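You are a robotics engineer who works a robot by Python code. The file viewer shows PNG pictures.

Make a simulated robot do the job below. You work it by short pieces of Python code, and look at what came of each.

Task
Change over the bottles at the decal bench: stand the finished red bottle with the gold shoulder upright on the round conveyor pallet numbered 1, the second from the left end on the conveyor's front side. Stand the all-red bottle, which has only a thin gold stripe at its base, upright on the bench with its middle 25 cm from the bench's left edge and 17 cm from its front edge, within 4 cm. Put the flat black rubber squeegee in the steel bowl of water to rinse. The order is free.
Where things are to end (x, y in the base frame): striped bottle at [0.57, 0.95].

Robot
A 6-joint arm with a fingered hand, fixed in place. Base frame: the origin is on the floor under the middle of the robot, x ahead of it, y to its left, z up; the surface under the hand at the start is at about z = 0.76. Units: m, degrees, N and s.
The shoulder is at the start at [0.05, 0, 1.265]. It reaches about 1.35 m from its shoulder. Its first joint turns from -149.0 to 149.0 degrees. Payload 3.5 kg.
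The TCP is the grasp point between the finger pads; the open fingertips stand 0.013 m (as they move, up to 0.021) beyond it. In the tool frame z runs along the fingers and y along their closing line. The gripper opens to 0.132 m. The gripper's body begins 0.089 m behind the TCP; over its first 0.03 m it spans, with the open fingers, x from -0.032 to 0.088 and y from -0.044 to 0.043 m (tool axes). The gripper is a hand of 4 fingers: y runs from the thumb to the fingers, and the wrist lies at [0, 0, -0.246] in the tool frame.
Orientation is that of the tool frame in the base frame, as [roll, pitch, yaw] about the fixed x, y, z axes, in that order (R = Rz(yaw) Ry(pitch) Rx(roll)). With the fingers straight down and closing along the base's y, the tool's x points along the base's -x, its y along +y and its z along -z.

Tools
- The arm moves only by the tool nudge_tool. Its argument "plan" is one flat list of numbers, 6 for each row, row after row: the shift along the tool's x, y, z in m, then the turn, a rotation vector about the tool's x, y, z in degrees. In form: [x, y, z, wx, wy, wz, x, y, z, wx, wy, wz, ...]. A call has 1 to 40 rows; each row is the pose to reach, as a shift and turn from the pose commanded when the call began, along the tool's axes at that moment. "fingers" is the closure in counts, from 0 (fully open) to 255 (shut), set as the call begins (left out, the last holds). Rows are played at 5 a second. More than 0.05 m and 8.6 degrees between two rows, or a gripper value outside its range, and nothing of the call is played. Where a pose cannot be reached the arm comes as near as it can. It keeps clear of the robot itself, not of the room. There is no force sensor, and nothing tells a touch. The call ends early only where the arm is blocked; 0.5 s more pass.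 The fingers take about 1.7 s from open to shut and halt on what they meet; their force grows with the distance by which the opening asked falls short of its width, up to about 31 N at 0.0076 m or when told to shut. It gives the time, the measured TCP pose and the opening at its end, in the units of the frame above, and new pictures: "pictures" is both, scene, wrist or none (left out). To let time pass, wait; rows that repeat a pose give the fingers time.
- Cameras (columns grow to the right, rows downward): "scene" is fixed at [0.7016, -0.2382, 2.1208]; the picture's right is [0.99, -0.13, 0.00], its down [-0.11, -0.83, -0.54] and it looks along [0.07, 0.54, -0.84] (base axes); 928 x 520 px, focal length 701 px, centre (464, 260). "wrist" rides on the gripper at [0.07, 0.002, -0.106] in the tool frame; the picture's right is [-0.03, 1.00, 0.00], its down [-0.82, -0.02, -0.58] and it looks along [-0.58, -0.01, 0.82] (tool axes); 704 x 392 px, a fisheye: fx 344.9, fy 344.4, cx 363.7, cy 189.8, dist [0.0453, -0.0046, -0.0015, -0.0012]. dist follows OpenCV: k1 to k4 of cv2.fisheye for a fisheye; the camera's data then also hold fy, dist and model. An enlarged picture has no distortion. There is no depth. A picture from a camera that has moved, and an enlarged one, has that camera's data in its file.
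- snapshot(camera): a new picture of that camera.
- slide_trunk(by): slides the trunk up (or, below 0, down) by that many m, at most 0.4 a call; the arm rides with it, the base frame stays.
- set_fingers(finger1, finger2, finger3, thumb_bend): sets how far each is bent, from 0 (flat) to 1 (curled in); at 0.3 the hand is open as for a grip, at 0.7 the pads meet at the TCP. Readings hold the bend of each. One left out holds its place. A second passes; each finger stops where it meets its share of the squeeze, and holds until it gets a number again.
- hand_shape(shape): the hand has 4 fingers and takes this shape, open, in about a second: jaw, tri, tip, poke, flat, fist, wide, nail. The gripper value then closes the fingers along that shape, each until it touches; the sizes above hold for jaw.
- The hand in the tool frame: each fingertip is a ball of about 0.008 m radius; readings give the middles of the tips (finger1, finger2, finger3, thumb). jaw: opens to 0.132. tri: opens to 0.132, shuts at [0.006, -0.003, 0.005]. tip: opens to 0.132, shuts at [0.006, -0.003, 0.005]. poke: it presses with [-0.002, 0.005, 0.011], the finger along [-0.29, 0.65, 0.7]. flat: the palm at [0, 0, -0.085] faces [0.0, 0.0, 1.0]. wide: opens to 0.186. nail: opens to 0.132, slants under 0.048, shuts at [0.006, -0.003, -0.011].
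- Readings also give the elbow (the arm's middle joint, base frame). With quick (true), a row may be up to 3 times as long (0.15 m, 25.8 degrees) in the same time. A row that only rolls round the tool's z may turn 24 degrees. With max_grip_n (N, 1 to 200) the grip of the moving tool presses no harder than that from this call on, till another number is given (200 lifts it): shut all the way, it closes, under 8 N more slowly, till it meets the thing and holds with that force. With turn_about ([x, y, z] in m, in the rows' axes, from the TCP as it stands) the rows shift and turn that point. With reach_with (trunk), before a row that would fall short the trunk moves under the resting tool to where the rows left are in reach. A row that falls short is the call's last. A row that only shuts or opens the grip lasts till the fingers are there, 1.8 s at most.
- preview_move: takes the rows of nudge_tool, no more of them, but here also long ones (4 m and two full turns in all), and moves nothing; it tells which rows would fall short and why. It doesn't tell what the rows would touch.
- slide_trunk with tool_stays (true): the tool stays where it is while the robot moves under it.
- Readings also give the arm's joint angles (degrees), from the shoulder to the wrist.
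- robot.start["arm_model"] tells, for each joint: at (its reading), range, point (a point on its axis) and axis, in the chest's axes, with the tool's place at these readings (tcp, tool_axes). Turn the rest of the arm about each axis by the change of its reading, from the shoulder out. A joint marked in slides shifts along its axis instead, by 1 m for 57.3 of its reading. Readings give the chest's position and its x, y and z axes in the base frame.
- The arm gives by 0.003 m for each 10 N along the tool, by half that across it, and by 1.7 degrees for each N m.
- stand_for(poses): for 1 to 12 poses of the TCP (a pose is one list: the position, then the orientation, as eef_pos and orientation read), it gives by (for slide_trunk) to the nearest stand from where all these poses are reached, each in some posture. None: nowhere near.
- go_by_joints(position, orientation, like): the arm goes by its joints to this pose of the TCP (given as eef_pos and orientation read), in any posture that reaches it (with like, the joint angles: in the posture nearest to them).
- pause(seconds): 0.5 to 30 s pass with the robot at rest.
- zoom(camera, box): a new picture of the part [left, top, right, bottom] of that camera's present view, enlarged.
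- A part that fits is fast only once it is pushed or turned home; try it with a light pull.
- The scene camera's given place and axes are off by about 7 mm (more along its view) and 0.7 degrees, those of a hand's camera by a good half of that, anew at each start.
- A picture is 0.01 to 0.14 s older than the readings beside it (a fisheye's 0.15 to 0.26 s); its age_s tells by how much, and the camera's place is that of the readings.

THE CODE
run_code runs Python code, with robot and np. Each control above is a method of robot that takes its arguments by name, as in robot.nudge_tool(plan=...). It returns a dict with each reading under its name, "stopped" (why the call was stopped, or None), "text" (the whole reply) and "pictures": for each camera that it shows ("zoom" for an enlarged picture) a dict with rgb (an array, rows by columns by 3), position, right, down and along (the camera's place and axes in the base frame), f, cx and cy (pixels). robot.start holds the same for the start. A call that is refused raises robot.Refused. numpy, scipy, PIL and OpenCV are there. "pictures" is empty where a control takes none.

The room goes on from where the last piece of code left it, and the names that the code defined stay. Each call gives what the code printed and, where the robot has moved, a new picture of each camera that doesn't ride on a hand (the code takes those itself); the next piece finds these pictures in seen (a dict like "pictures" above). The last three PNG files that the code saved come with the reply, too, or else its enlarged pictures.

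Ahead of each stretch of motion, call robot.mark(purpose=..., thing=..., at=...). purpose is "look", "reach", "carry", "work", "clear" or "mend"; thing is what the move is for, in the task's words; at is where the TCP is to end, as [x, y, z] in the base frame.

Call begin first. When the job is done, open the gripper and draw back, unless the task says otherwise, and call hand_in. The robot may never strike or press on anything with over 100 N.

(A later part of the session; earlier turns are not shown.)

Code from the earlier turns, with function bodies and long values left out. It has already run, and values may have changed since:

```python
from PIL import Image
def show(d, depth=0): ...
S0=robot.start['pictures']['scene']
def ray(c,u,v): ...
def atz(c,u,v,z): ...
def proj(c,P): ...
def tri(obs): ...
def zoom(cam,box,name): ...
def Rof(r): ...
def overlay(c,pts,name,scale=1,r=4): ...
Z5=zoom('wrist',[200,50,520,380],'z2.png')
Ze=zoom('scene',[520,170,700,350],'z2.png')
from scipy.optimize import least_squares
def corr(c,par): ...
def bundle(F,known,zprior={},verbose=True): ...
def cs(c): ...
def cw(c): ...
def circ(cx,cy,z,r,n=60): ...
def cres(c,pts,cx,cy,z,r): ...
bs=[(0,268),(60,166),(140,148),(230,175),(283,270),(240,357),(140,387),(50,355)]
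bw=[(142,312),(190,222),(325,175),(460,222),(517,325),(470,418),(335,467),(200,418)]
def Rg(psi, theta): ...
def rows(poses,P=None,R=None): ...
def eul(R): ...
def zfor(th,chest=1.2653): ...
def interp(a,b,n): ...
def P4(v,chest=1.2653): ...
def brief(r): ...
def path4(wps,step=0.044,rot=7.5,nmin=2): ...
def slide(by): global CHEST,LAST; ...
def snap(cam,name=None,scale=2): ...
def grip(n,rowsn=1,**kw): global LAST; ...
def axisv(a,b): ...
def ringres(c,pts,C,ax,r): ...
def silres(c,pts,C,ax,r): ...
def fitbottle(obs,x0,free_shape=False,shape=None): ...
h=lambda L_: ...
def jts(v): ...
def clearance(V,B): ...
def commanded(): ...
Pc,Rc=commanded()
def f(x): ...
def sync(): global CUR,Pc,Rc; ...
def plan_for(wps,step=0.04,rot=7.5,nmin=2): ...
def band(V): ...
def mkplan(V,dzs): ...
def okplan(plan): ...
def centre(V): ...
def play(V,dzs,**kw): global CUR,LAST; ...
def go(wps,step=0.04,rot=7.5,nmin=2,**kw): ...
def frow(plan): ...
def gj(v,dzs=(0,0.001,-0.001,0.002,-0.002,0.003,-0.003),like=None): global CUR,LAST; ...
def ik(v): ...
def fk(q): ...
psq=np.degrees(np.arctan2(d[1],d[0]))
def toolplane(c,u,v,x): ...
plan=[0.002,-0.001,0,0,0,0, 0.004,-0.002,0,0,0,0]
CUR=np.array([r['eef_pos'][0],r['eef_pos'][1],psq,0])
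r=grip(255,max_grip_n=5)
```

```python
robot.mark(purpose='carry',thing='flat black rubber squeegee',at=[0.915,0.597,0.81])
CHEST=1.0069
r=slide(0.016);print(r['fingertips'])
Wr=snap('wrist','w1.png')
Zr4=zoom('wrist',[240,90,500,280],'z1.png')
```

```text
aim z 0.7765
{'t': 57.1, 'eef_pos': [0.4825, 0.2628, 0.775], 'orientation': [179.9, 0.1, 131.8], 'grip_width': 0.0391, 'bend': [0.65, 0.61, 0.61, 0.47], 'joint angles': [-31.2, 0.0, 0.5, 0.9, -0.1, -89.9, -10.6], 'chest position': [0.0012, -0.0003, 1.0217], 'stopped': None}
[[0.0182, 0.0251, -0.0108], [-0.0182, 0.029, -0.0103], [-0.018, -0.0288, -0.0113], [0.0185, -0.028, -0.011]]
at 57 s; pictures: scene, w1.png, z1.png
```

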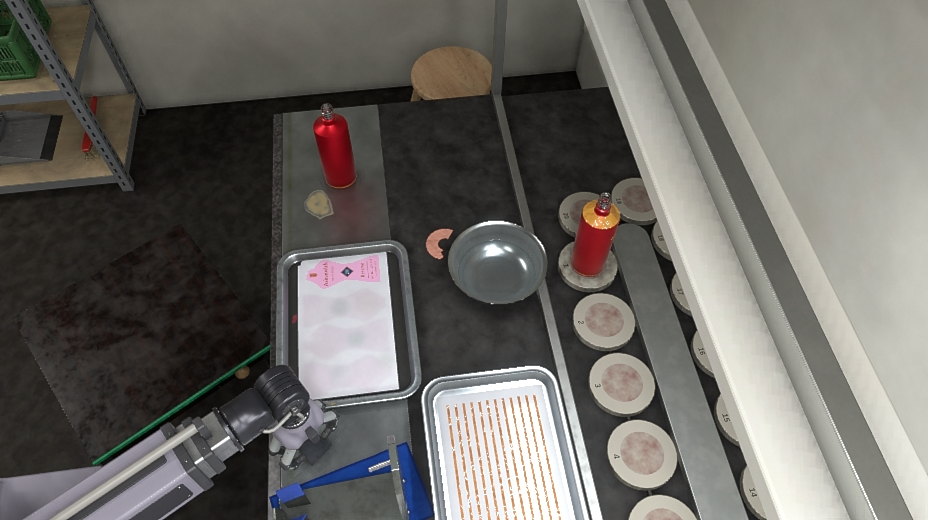

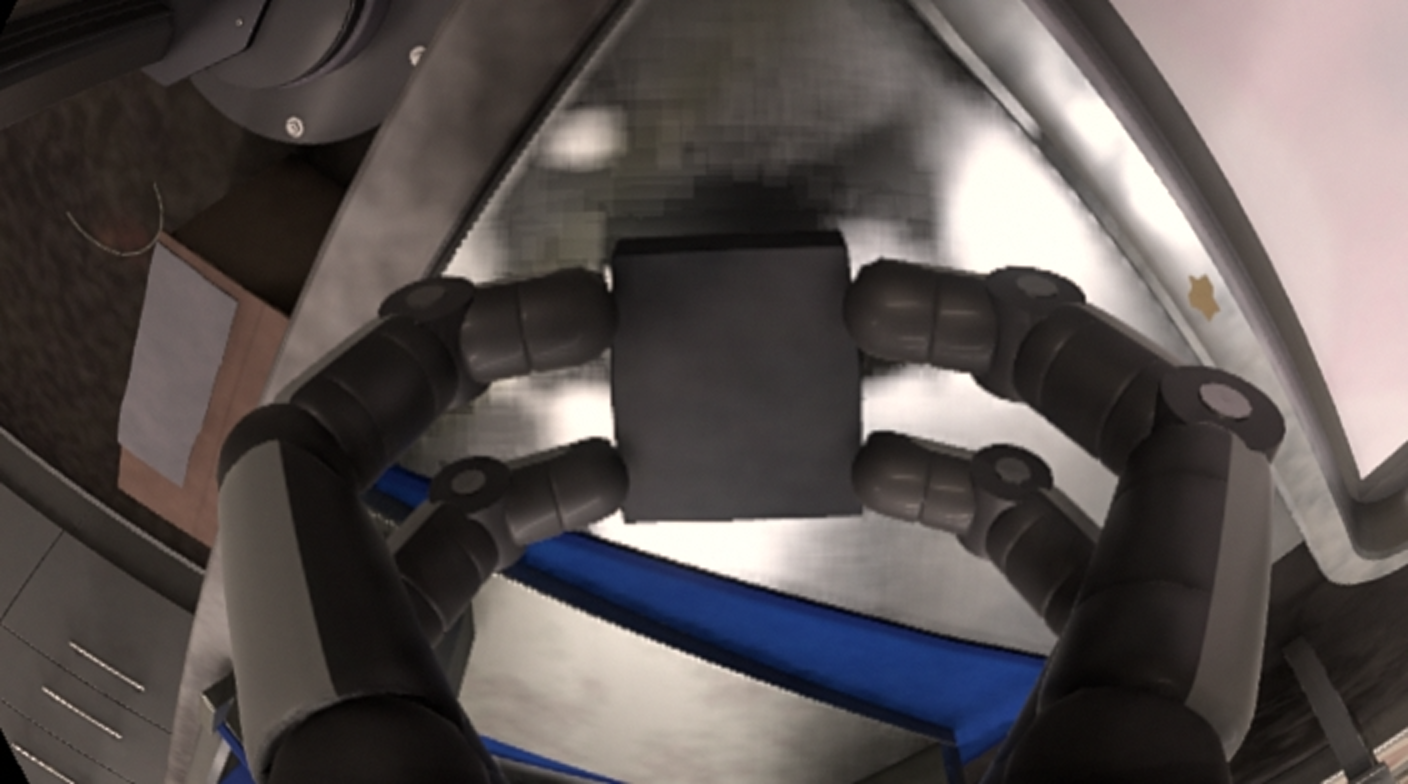

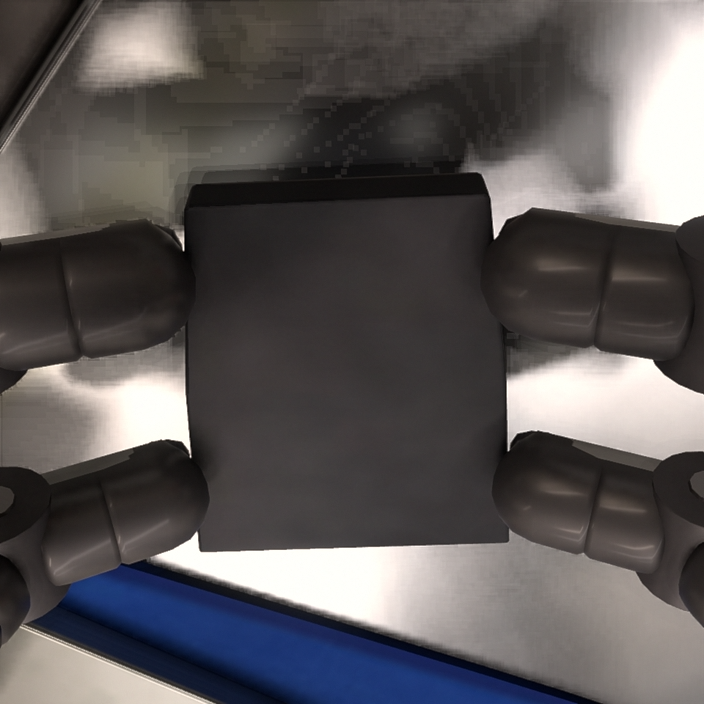

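```python
def f(x): return np.array(cres(cs(Ze),bs,*x)+cres(cw(Z5),bw,*x))
s=least_squares(f,[0.9,0.6,0.83,0.1]);print('bowl',s.x,np.round(s.fun*1000,1));BW=s.x
ws=[(24,290),(60,226),(135,202),(210,224),(250,292)];ww=[(196,290),(225,350),(330,398),(430,362),(468,295),(440,222),(222,222)]
s=least_squares(lambda x:np.array(cres(cs(Ze),ws,*x)+cres(cw(Z5),ww,*x)),[0.9,0.6,0.8,0.08]);print('water',s.x,np.round(s.fun*1000,1));WT=s.x
CHEST=1.0222
r=slide(0.098)
r=gj([BW[0],BW[1],psq+3.4,0]);
Wb=snap('wrist','w1.png')
Zb5=zoom('scene',[420,170,600,320],'z1.png')
```

```text
bowl [0.9149 0.5955 0.8375 0.1094] [-1.6  0.7  0.2  1.2 -0.9  0.4  0.3 -1.3  1.8  0.9  1.1 -0.7  0.1 -1.3
  1.2 -2.1]
water [0.9141 0.595  0.7934 0.0882] [ 0.4  0.3  0.8  2.5  0.4  0.8 -1.2  0.3 -3.1 -0.6 -0.4 -0.3]
aim z 0.8738000000000001
{'t': 58.8, 'eef_pos': [0.4823, 0.2619, 0.8744], 'orientation': [179.9, 0.1, 131.8], 'grip_width': 0.0391, 'bend': [0.65, 0.61, 0.61, 0.47], 'joint angles': [-31.2, 0.0, 0.5, 0.9, -0.1, -89.9, -10.5], 'chest position': [-0.0006, -0.0, 1.1209], 'stopped': None}
aim [0.9149 0.5955 0.8738] [180.   0. 135.]
t: 61.6
eef_pos: [0.9147, 0.5953, 0.874]
orientation: [179.9, 0.3, 135.1]
grip_width: 0.0388
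shape: nail
bend: [0.65, 0.61, 0.61, 0.47]
fingertips: [[0.0182, 0.0251, -0.0108], [-0.0182, 0.029, -0.0103], [-0.018, -0.0288, -0.0113], [0.0185, -0.028, -0.011]]
joint angles: [-34.6, 0.0, 16.1, 16.5, -0.3, -89.9, -10.4]
elbow: [0.8307, 0.5405, 1.1187]
trunk travel left (down, up): [-0.785, 0.185]
chest position: [-0.0006, -0.0001, 1.1209]
chest axes: [[1.0, 0.0, 0.0001], [0.0, 1.0, 0.0], [-0.0001, 0.0, 1.0]]
at 62 s; pictures: scene, w1.png, z1.png
```

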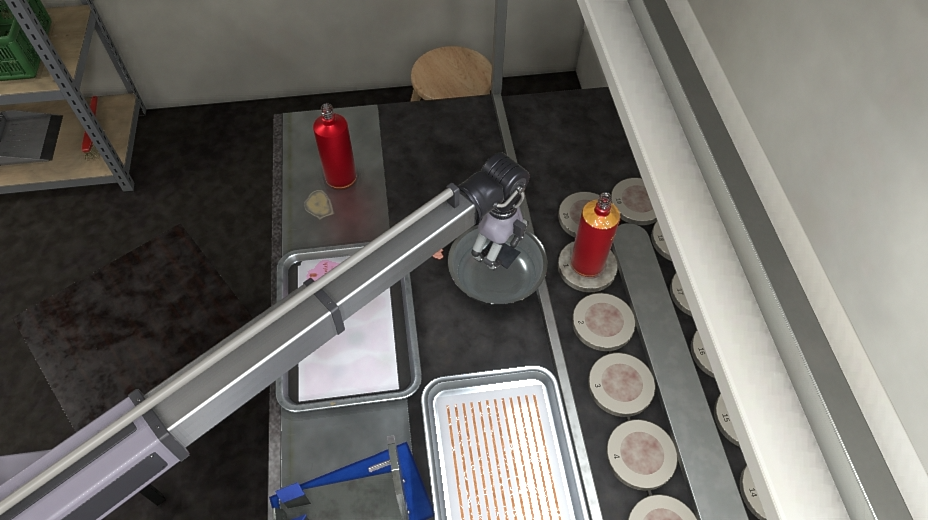

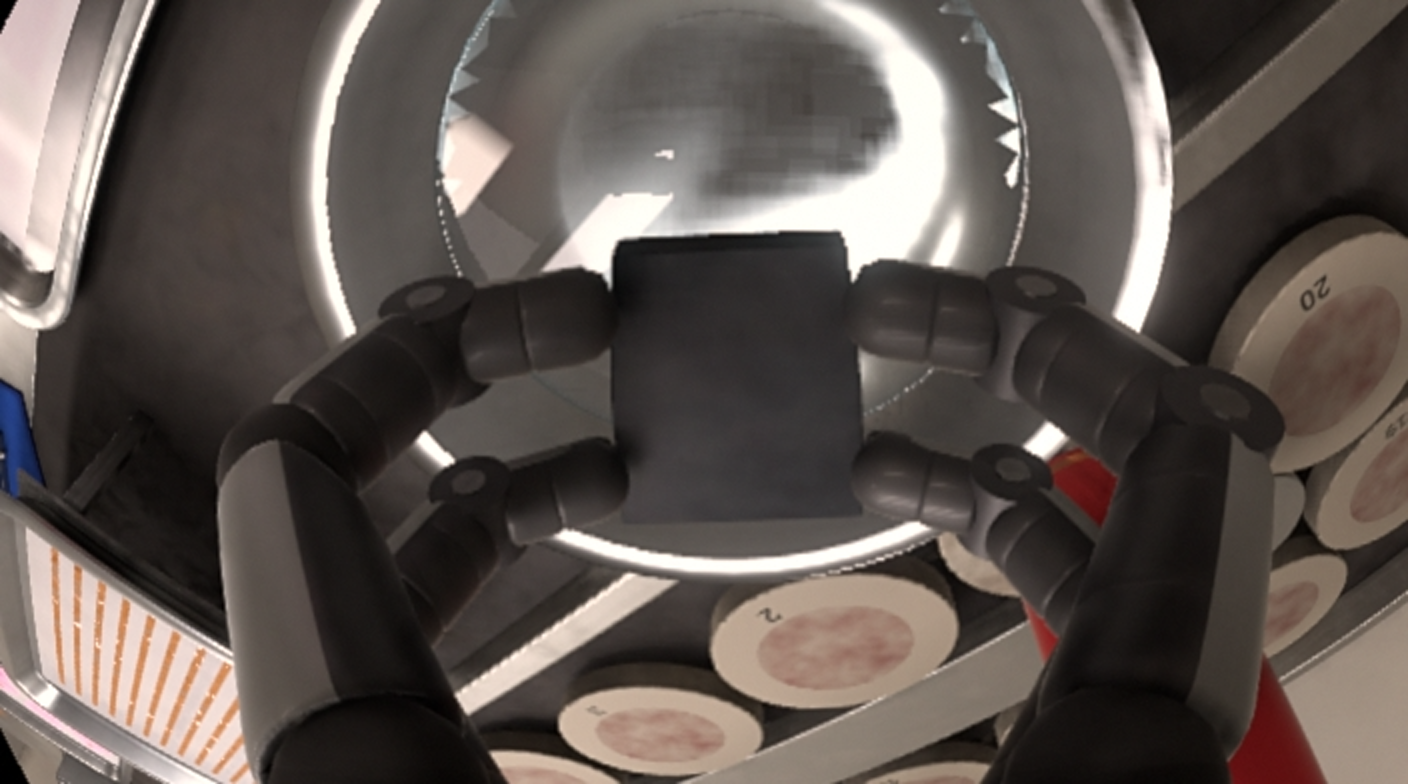

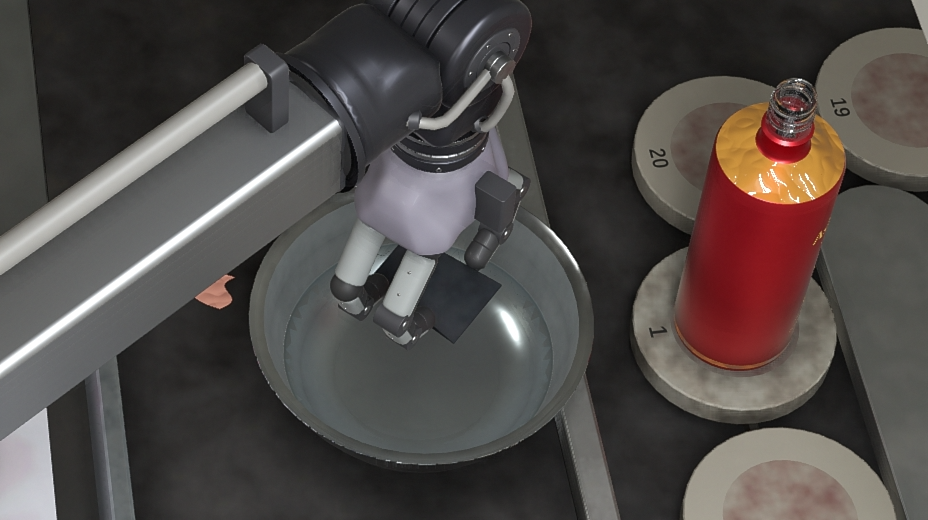

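```python
r=slide(-0.096)
robot.mark(purpose='clear',thing='flat black rubber squeegee',at=[0.915,0.595,0.92])
r=grip(140,max_grip_n=5)
Wb=snap('wrist','w1.png')
Zb5=zoom('scene',[420,170,600,320],'z1.png')
```

```text
aim z 0.7778
{'t': 63.2, 'eef_pos': [0.9155, 0.5953, 0.7789], 'orientation': [179.9, 0.3, 135.1], 'grip_width': 0.0388, 'bend': [0.65, 0.61, 0.61, 0.47], 'joint angles': [-34.6, 0.0, 16.1, 16.5, -0.2, -89.8, -10.5], 'chest position': [-0.0002, 0.0001, 1.0239], 'stopped': None}
{'t': 64.5, 'eef_pos': [0.9156, 0.5954, 0.7786], 'orientation': [179.9, 0.3, 135.1], 'grip_width': 0.0592, 'bend': [0.54, 0.54, 0.54, 0.4], 'joint angles': [-34.6, 0.0, 16.1, 16.5, -0.2, -89.8, -10.5], 'chest position': [-0.0001, 0.0002, 1.0239], 'stopped': None}
[[0.0188, 0.0369, -0.0032], [-0.0177, 0.0371, -0.003], [-0.0185, -0.0364, -0.0027], [0.0178, -0.0373, -0.0028]]
at 64 s; pictures: scene, w1.png, z1.png
```

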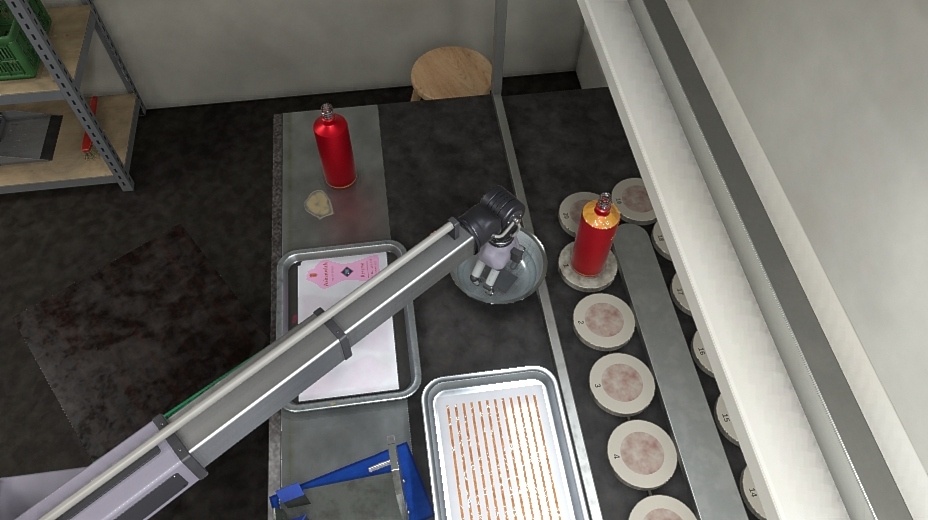

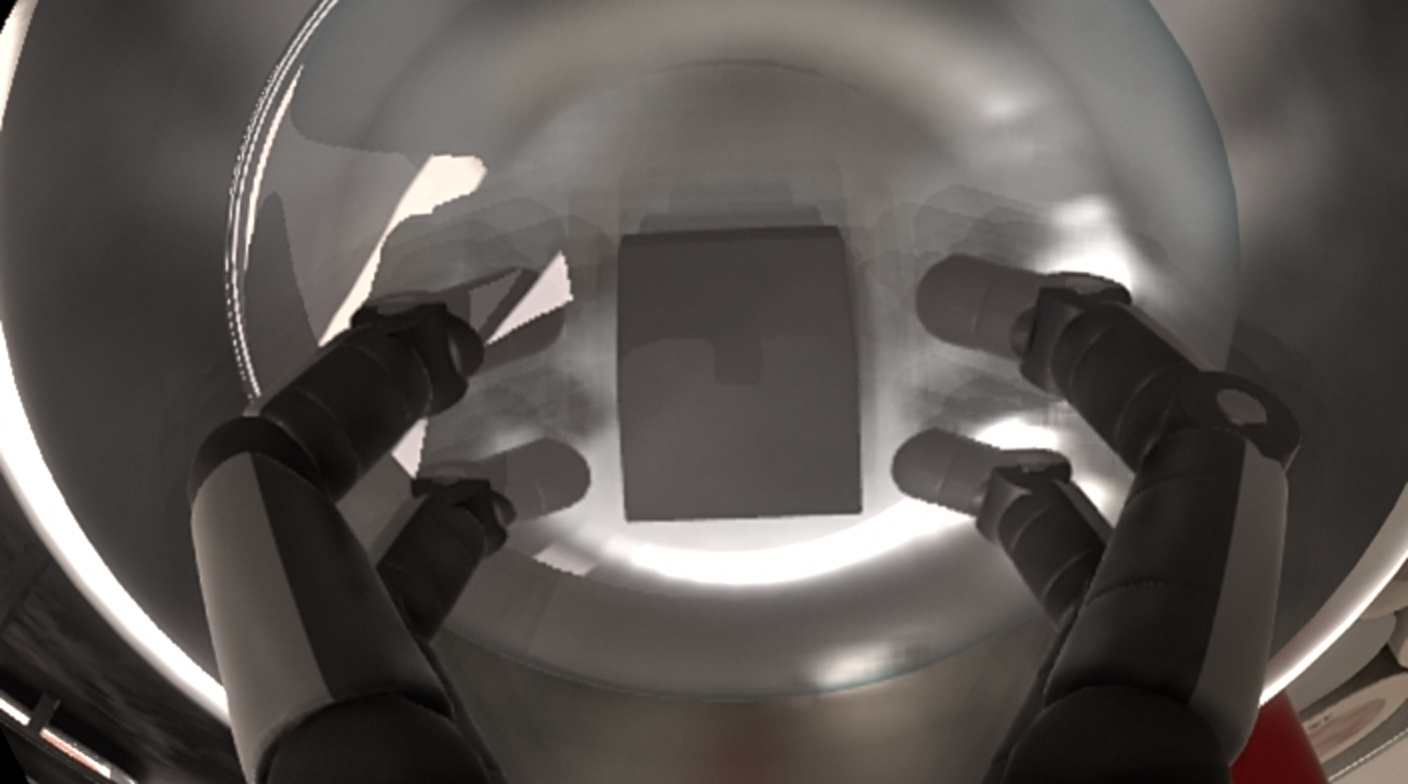

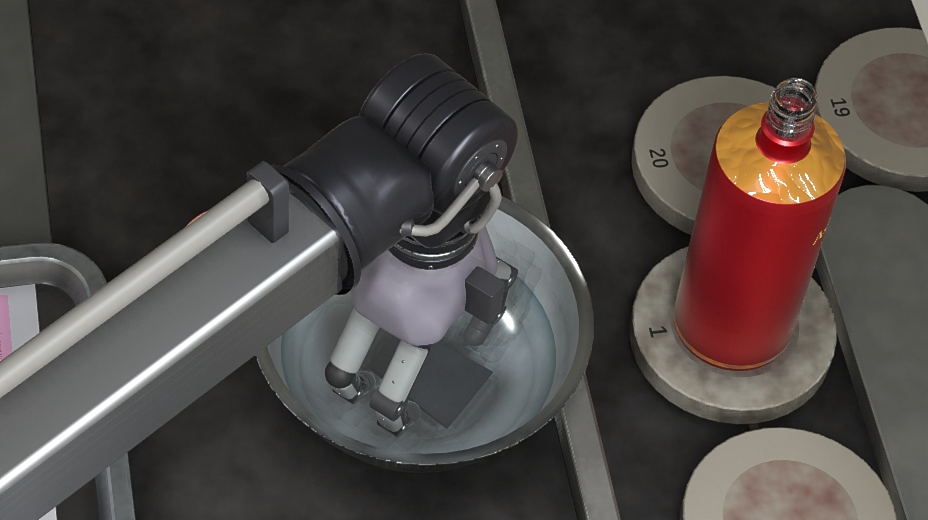

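```python
CHEST=1.0245
robot.mark(purpose='clear',thing='flat black rubber squeegee',at=[0.81,0.523,0.978])
r=slide(0.2)
sync();V,_=path4([[CUR[0]-0.105,CUR[1]-0.072,CUR[2],CUR[3]]],0.044)
d0=Pc[2]-zfor(CUR[3],CHEST)
plan=mkplan(V,np.full(len(V),d0));print(robot.preview_move(plan=plan)['text'])
r=robot.nudge_tool(plan=plan,fingers=0);LAST=r;print(r['text'])
Zf1=zoom('scene',[430,170,690,330],'z1.png')
Zf2=zoom('scene',[260,85,460,235],'z2.png')
Wf=snap('wrist','w1.png')
```

```text
aim z 0.9781
{'t': 67.2, 'eef_pos': [0.9154, 0.5958, 0.9784], 'orientation': [179.9, 0.3, 135.1], 'grip_width': 0.0595, 'bend': [0.54, 0.54, 0.54, 0.4], 'joint angles': [-34.6, 0.0, 16.1, 16.5, -0.2, -89.8, -10.5], 'chest position': [0.0002, 0.0, 1.2253], 'stopped': None}
commanded [  0.9148   0.5952 -45.0169   0.    ] z off 0.0001
every row is in reach
fingertips at the last pose, as now bent (base frame): [[0.824, 0.563, 0.981], [0.849, 0.537, 0.981], [0.796, 0.484, 0.981], [0.77, 0.509, 0.981]]
t: 69.0
eef_pos: [0.8092, 0.5228, 0.9773]
orientation: [-179.8, -0.1, 135.1]
grip_width: 0.1321
shape: nail
bend: [0.3, 0.3, 0.3, 0.3]
fingertips: [[0.0184, 0.0742, 0.0046], [-0.0188, 0.0738, 0.0062], [-0.0185, -0.0739, 0.0061], [0.0188, -0.0737, 0.0055]]
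joint angles: [-34.5, 0.0, 12.5, 12.8, 0.1, -90.1, -10.5]
elbow: [0.7292, 0.4669, 1.2242]
joints allow a turn about the tool's z of: [180.0, -160.0]
trunk travel left (down, up): [-0.889, 0.081]
chest position: [0.0001, -0.0001, 1.2253]
chest axes: [[1.0, 0.0, 0.0], [0.0, 1.0, 0.0], [0.0, 0.0, 1.0]]
at 69 s; pictures: scene, z1.png, z2.png, w1.png
```

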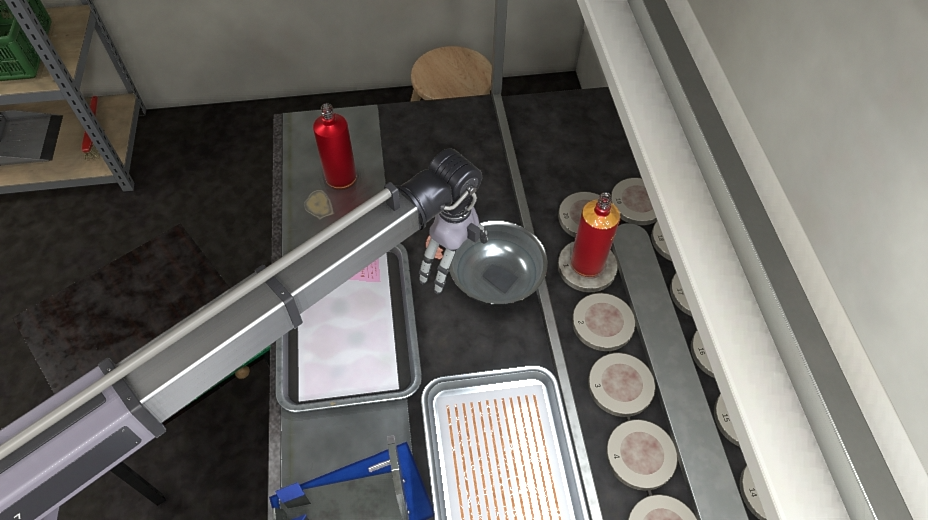

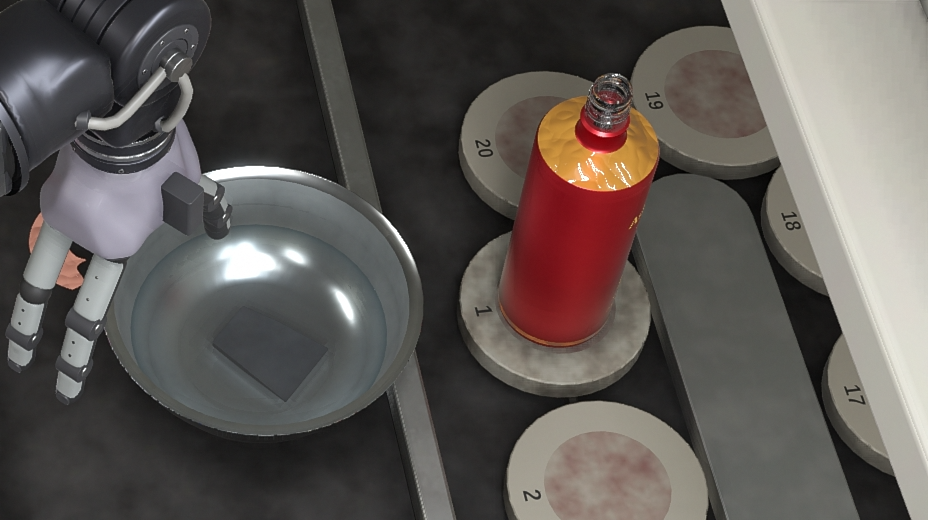

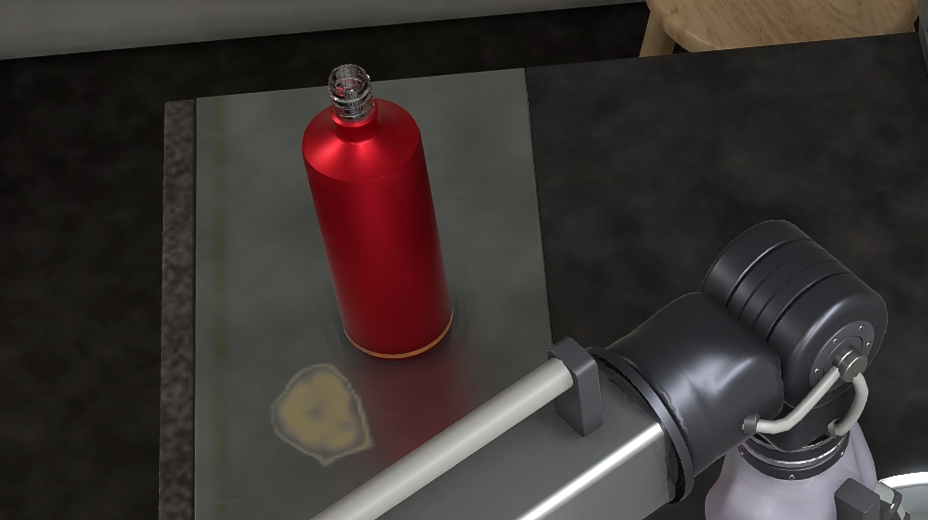

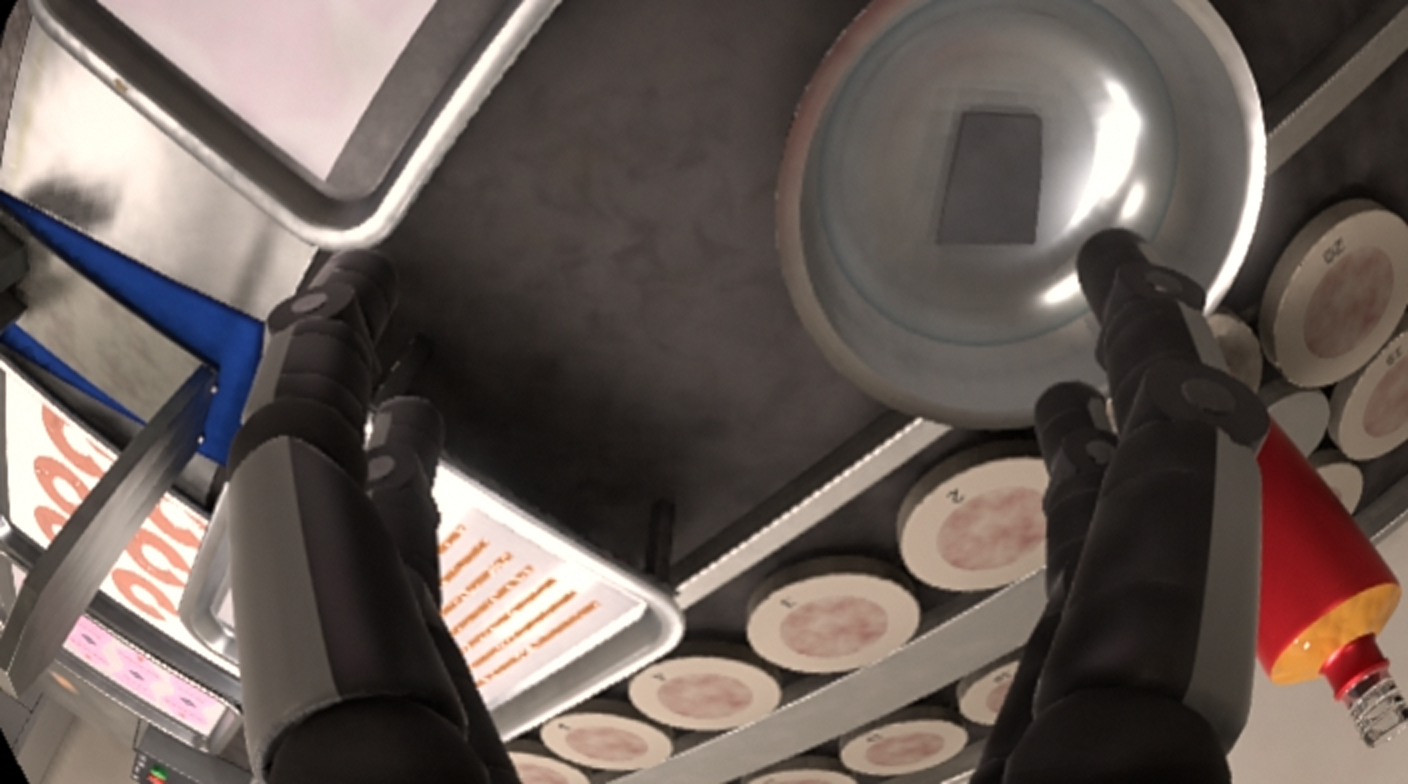

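```python
c=cs(Zf2)
xr=least_squares(lambda x:cres(c,[(343,325),(355,347),(380,359),(405,359),(435,346),(453,318)],x[0],x[1],0.763,0.0388),[0.57,0.95]).x
FL=atz(c,164,102,0.76);Fm=atz(c,161,330,0.76);Lm=atz(c,400,79,0.761)
print('striped bottle',xr,'from front edge',xr[0]-Fm[0],'from left edge',Lm[1]-xr[1])
xg=least_squares(lambda x:cres(cs(Zf1),[(499,298),(512,326),(540,344),(565,347),(595,335),(612,310)],x[0],x[1],0.7785,0.0388),[1.13,0.6]).x
print('gold bottle',xg,'pallet 1',atz(cs(Ze),401,269,0.7765))
S1=snap('scene');a=S0['rgb'].astype(float);b=S1['rgb'].astype(float);b*=a.mean()/b.mean()
Image.fromarray(np.clip(np.abs(a-b)*3,0,255).astype(np.uint8)).save('z1.png')
```

```text
striped bottle [0.575  0.9491] from front edge 0.17141710364982904 from left edge 0.24921872202970807
gold bottle [1.1294 0.6016] pallet 1 [1.1301 0.6014 0.7765]
at 69 s; pictures: z1.png
```

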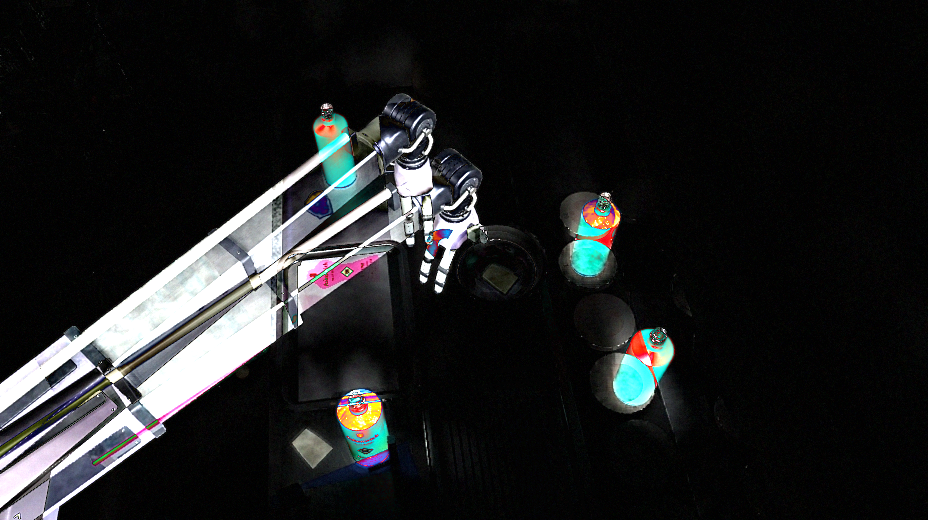

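Request:
hand_in()

```text
Handed in.
```

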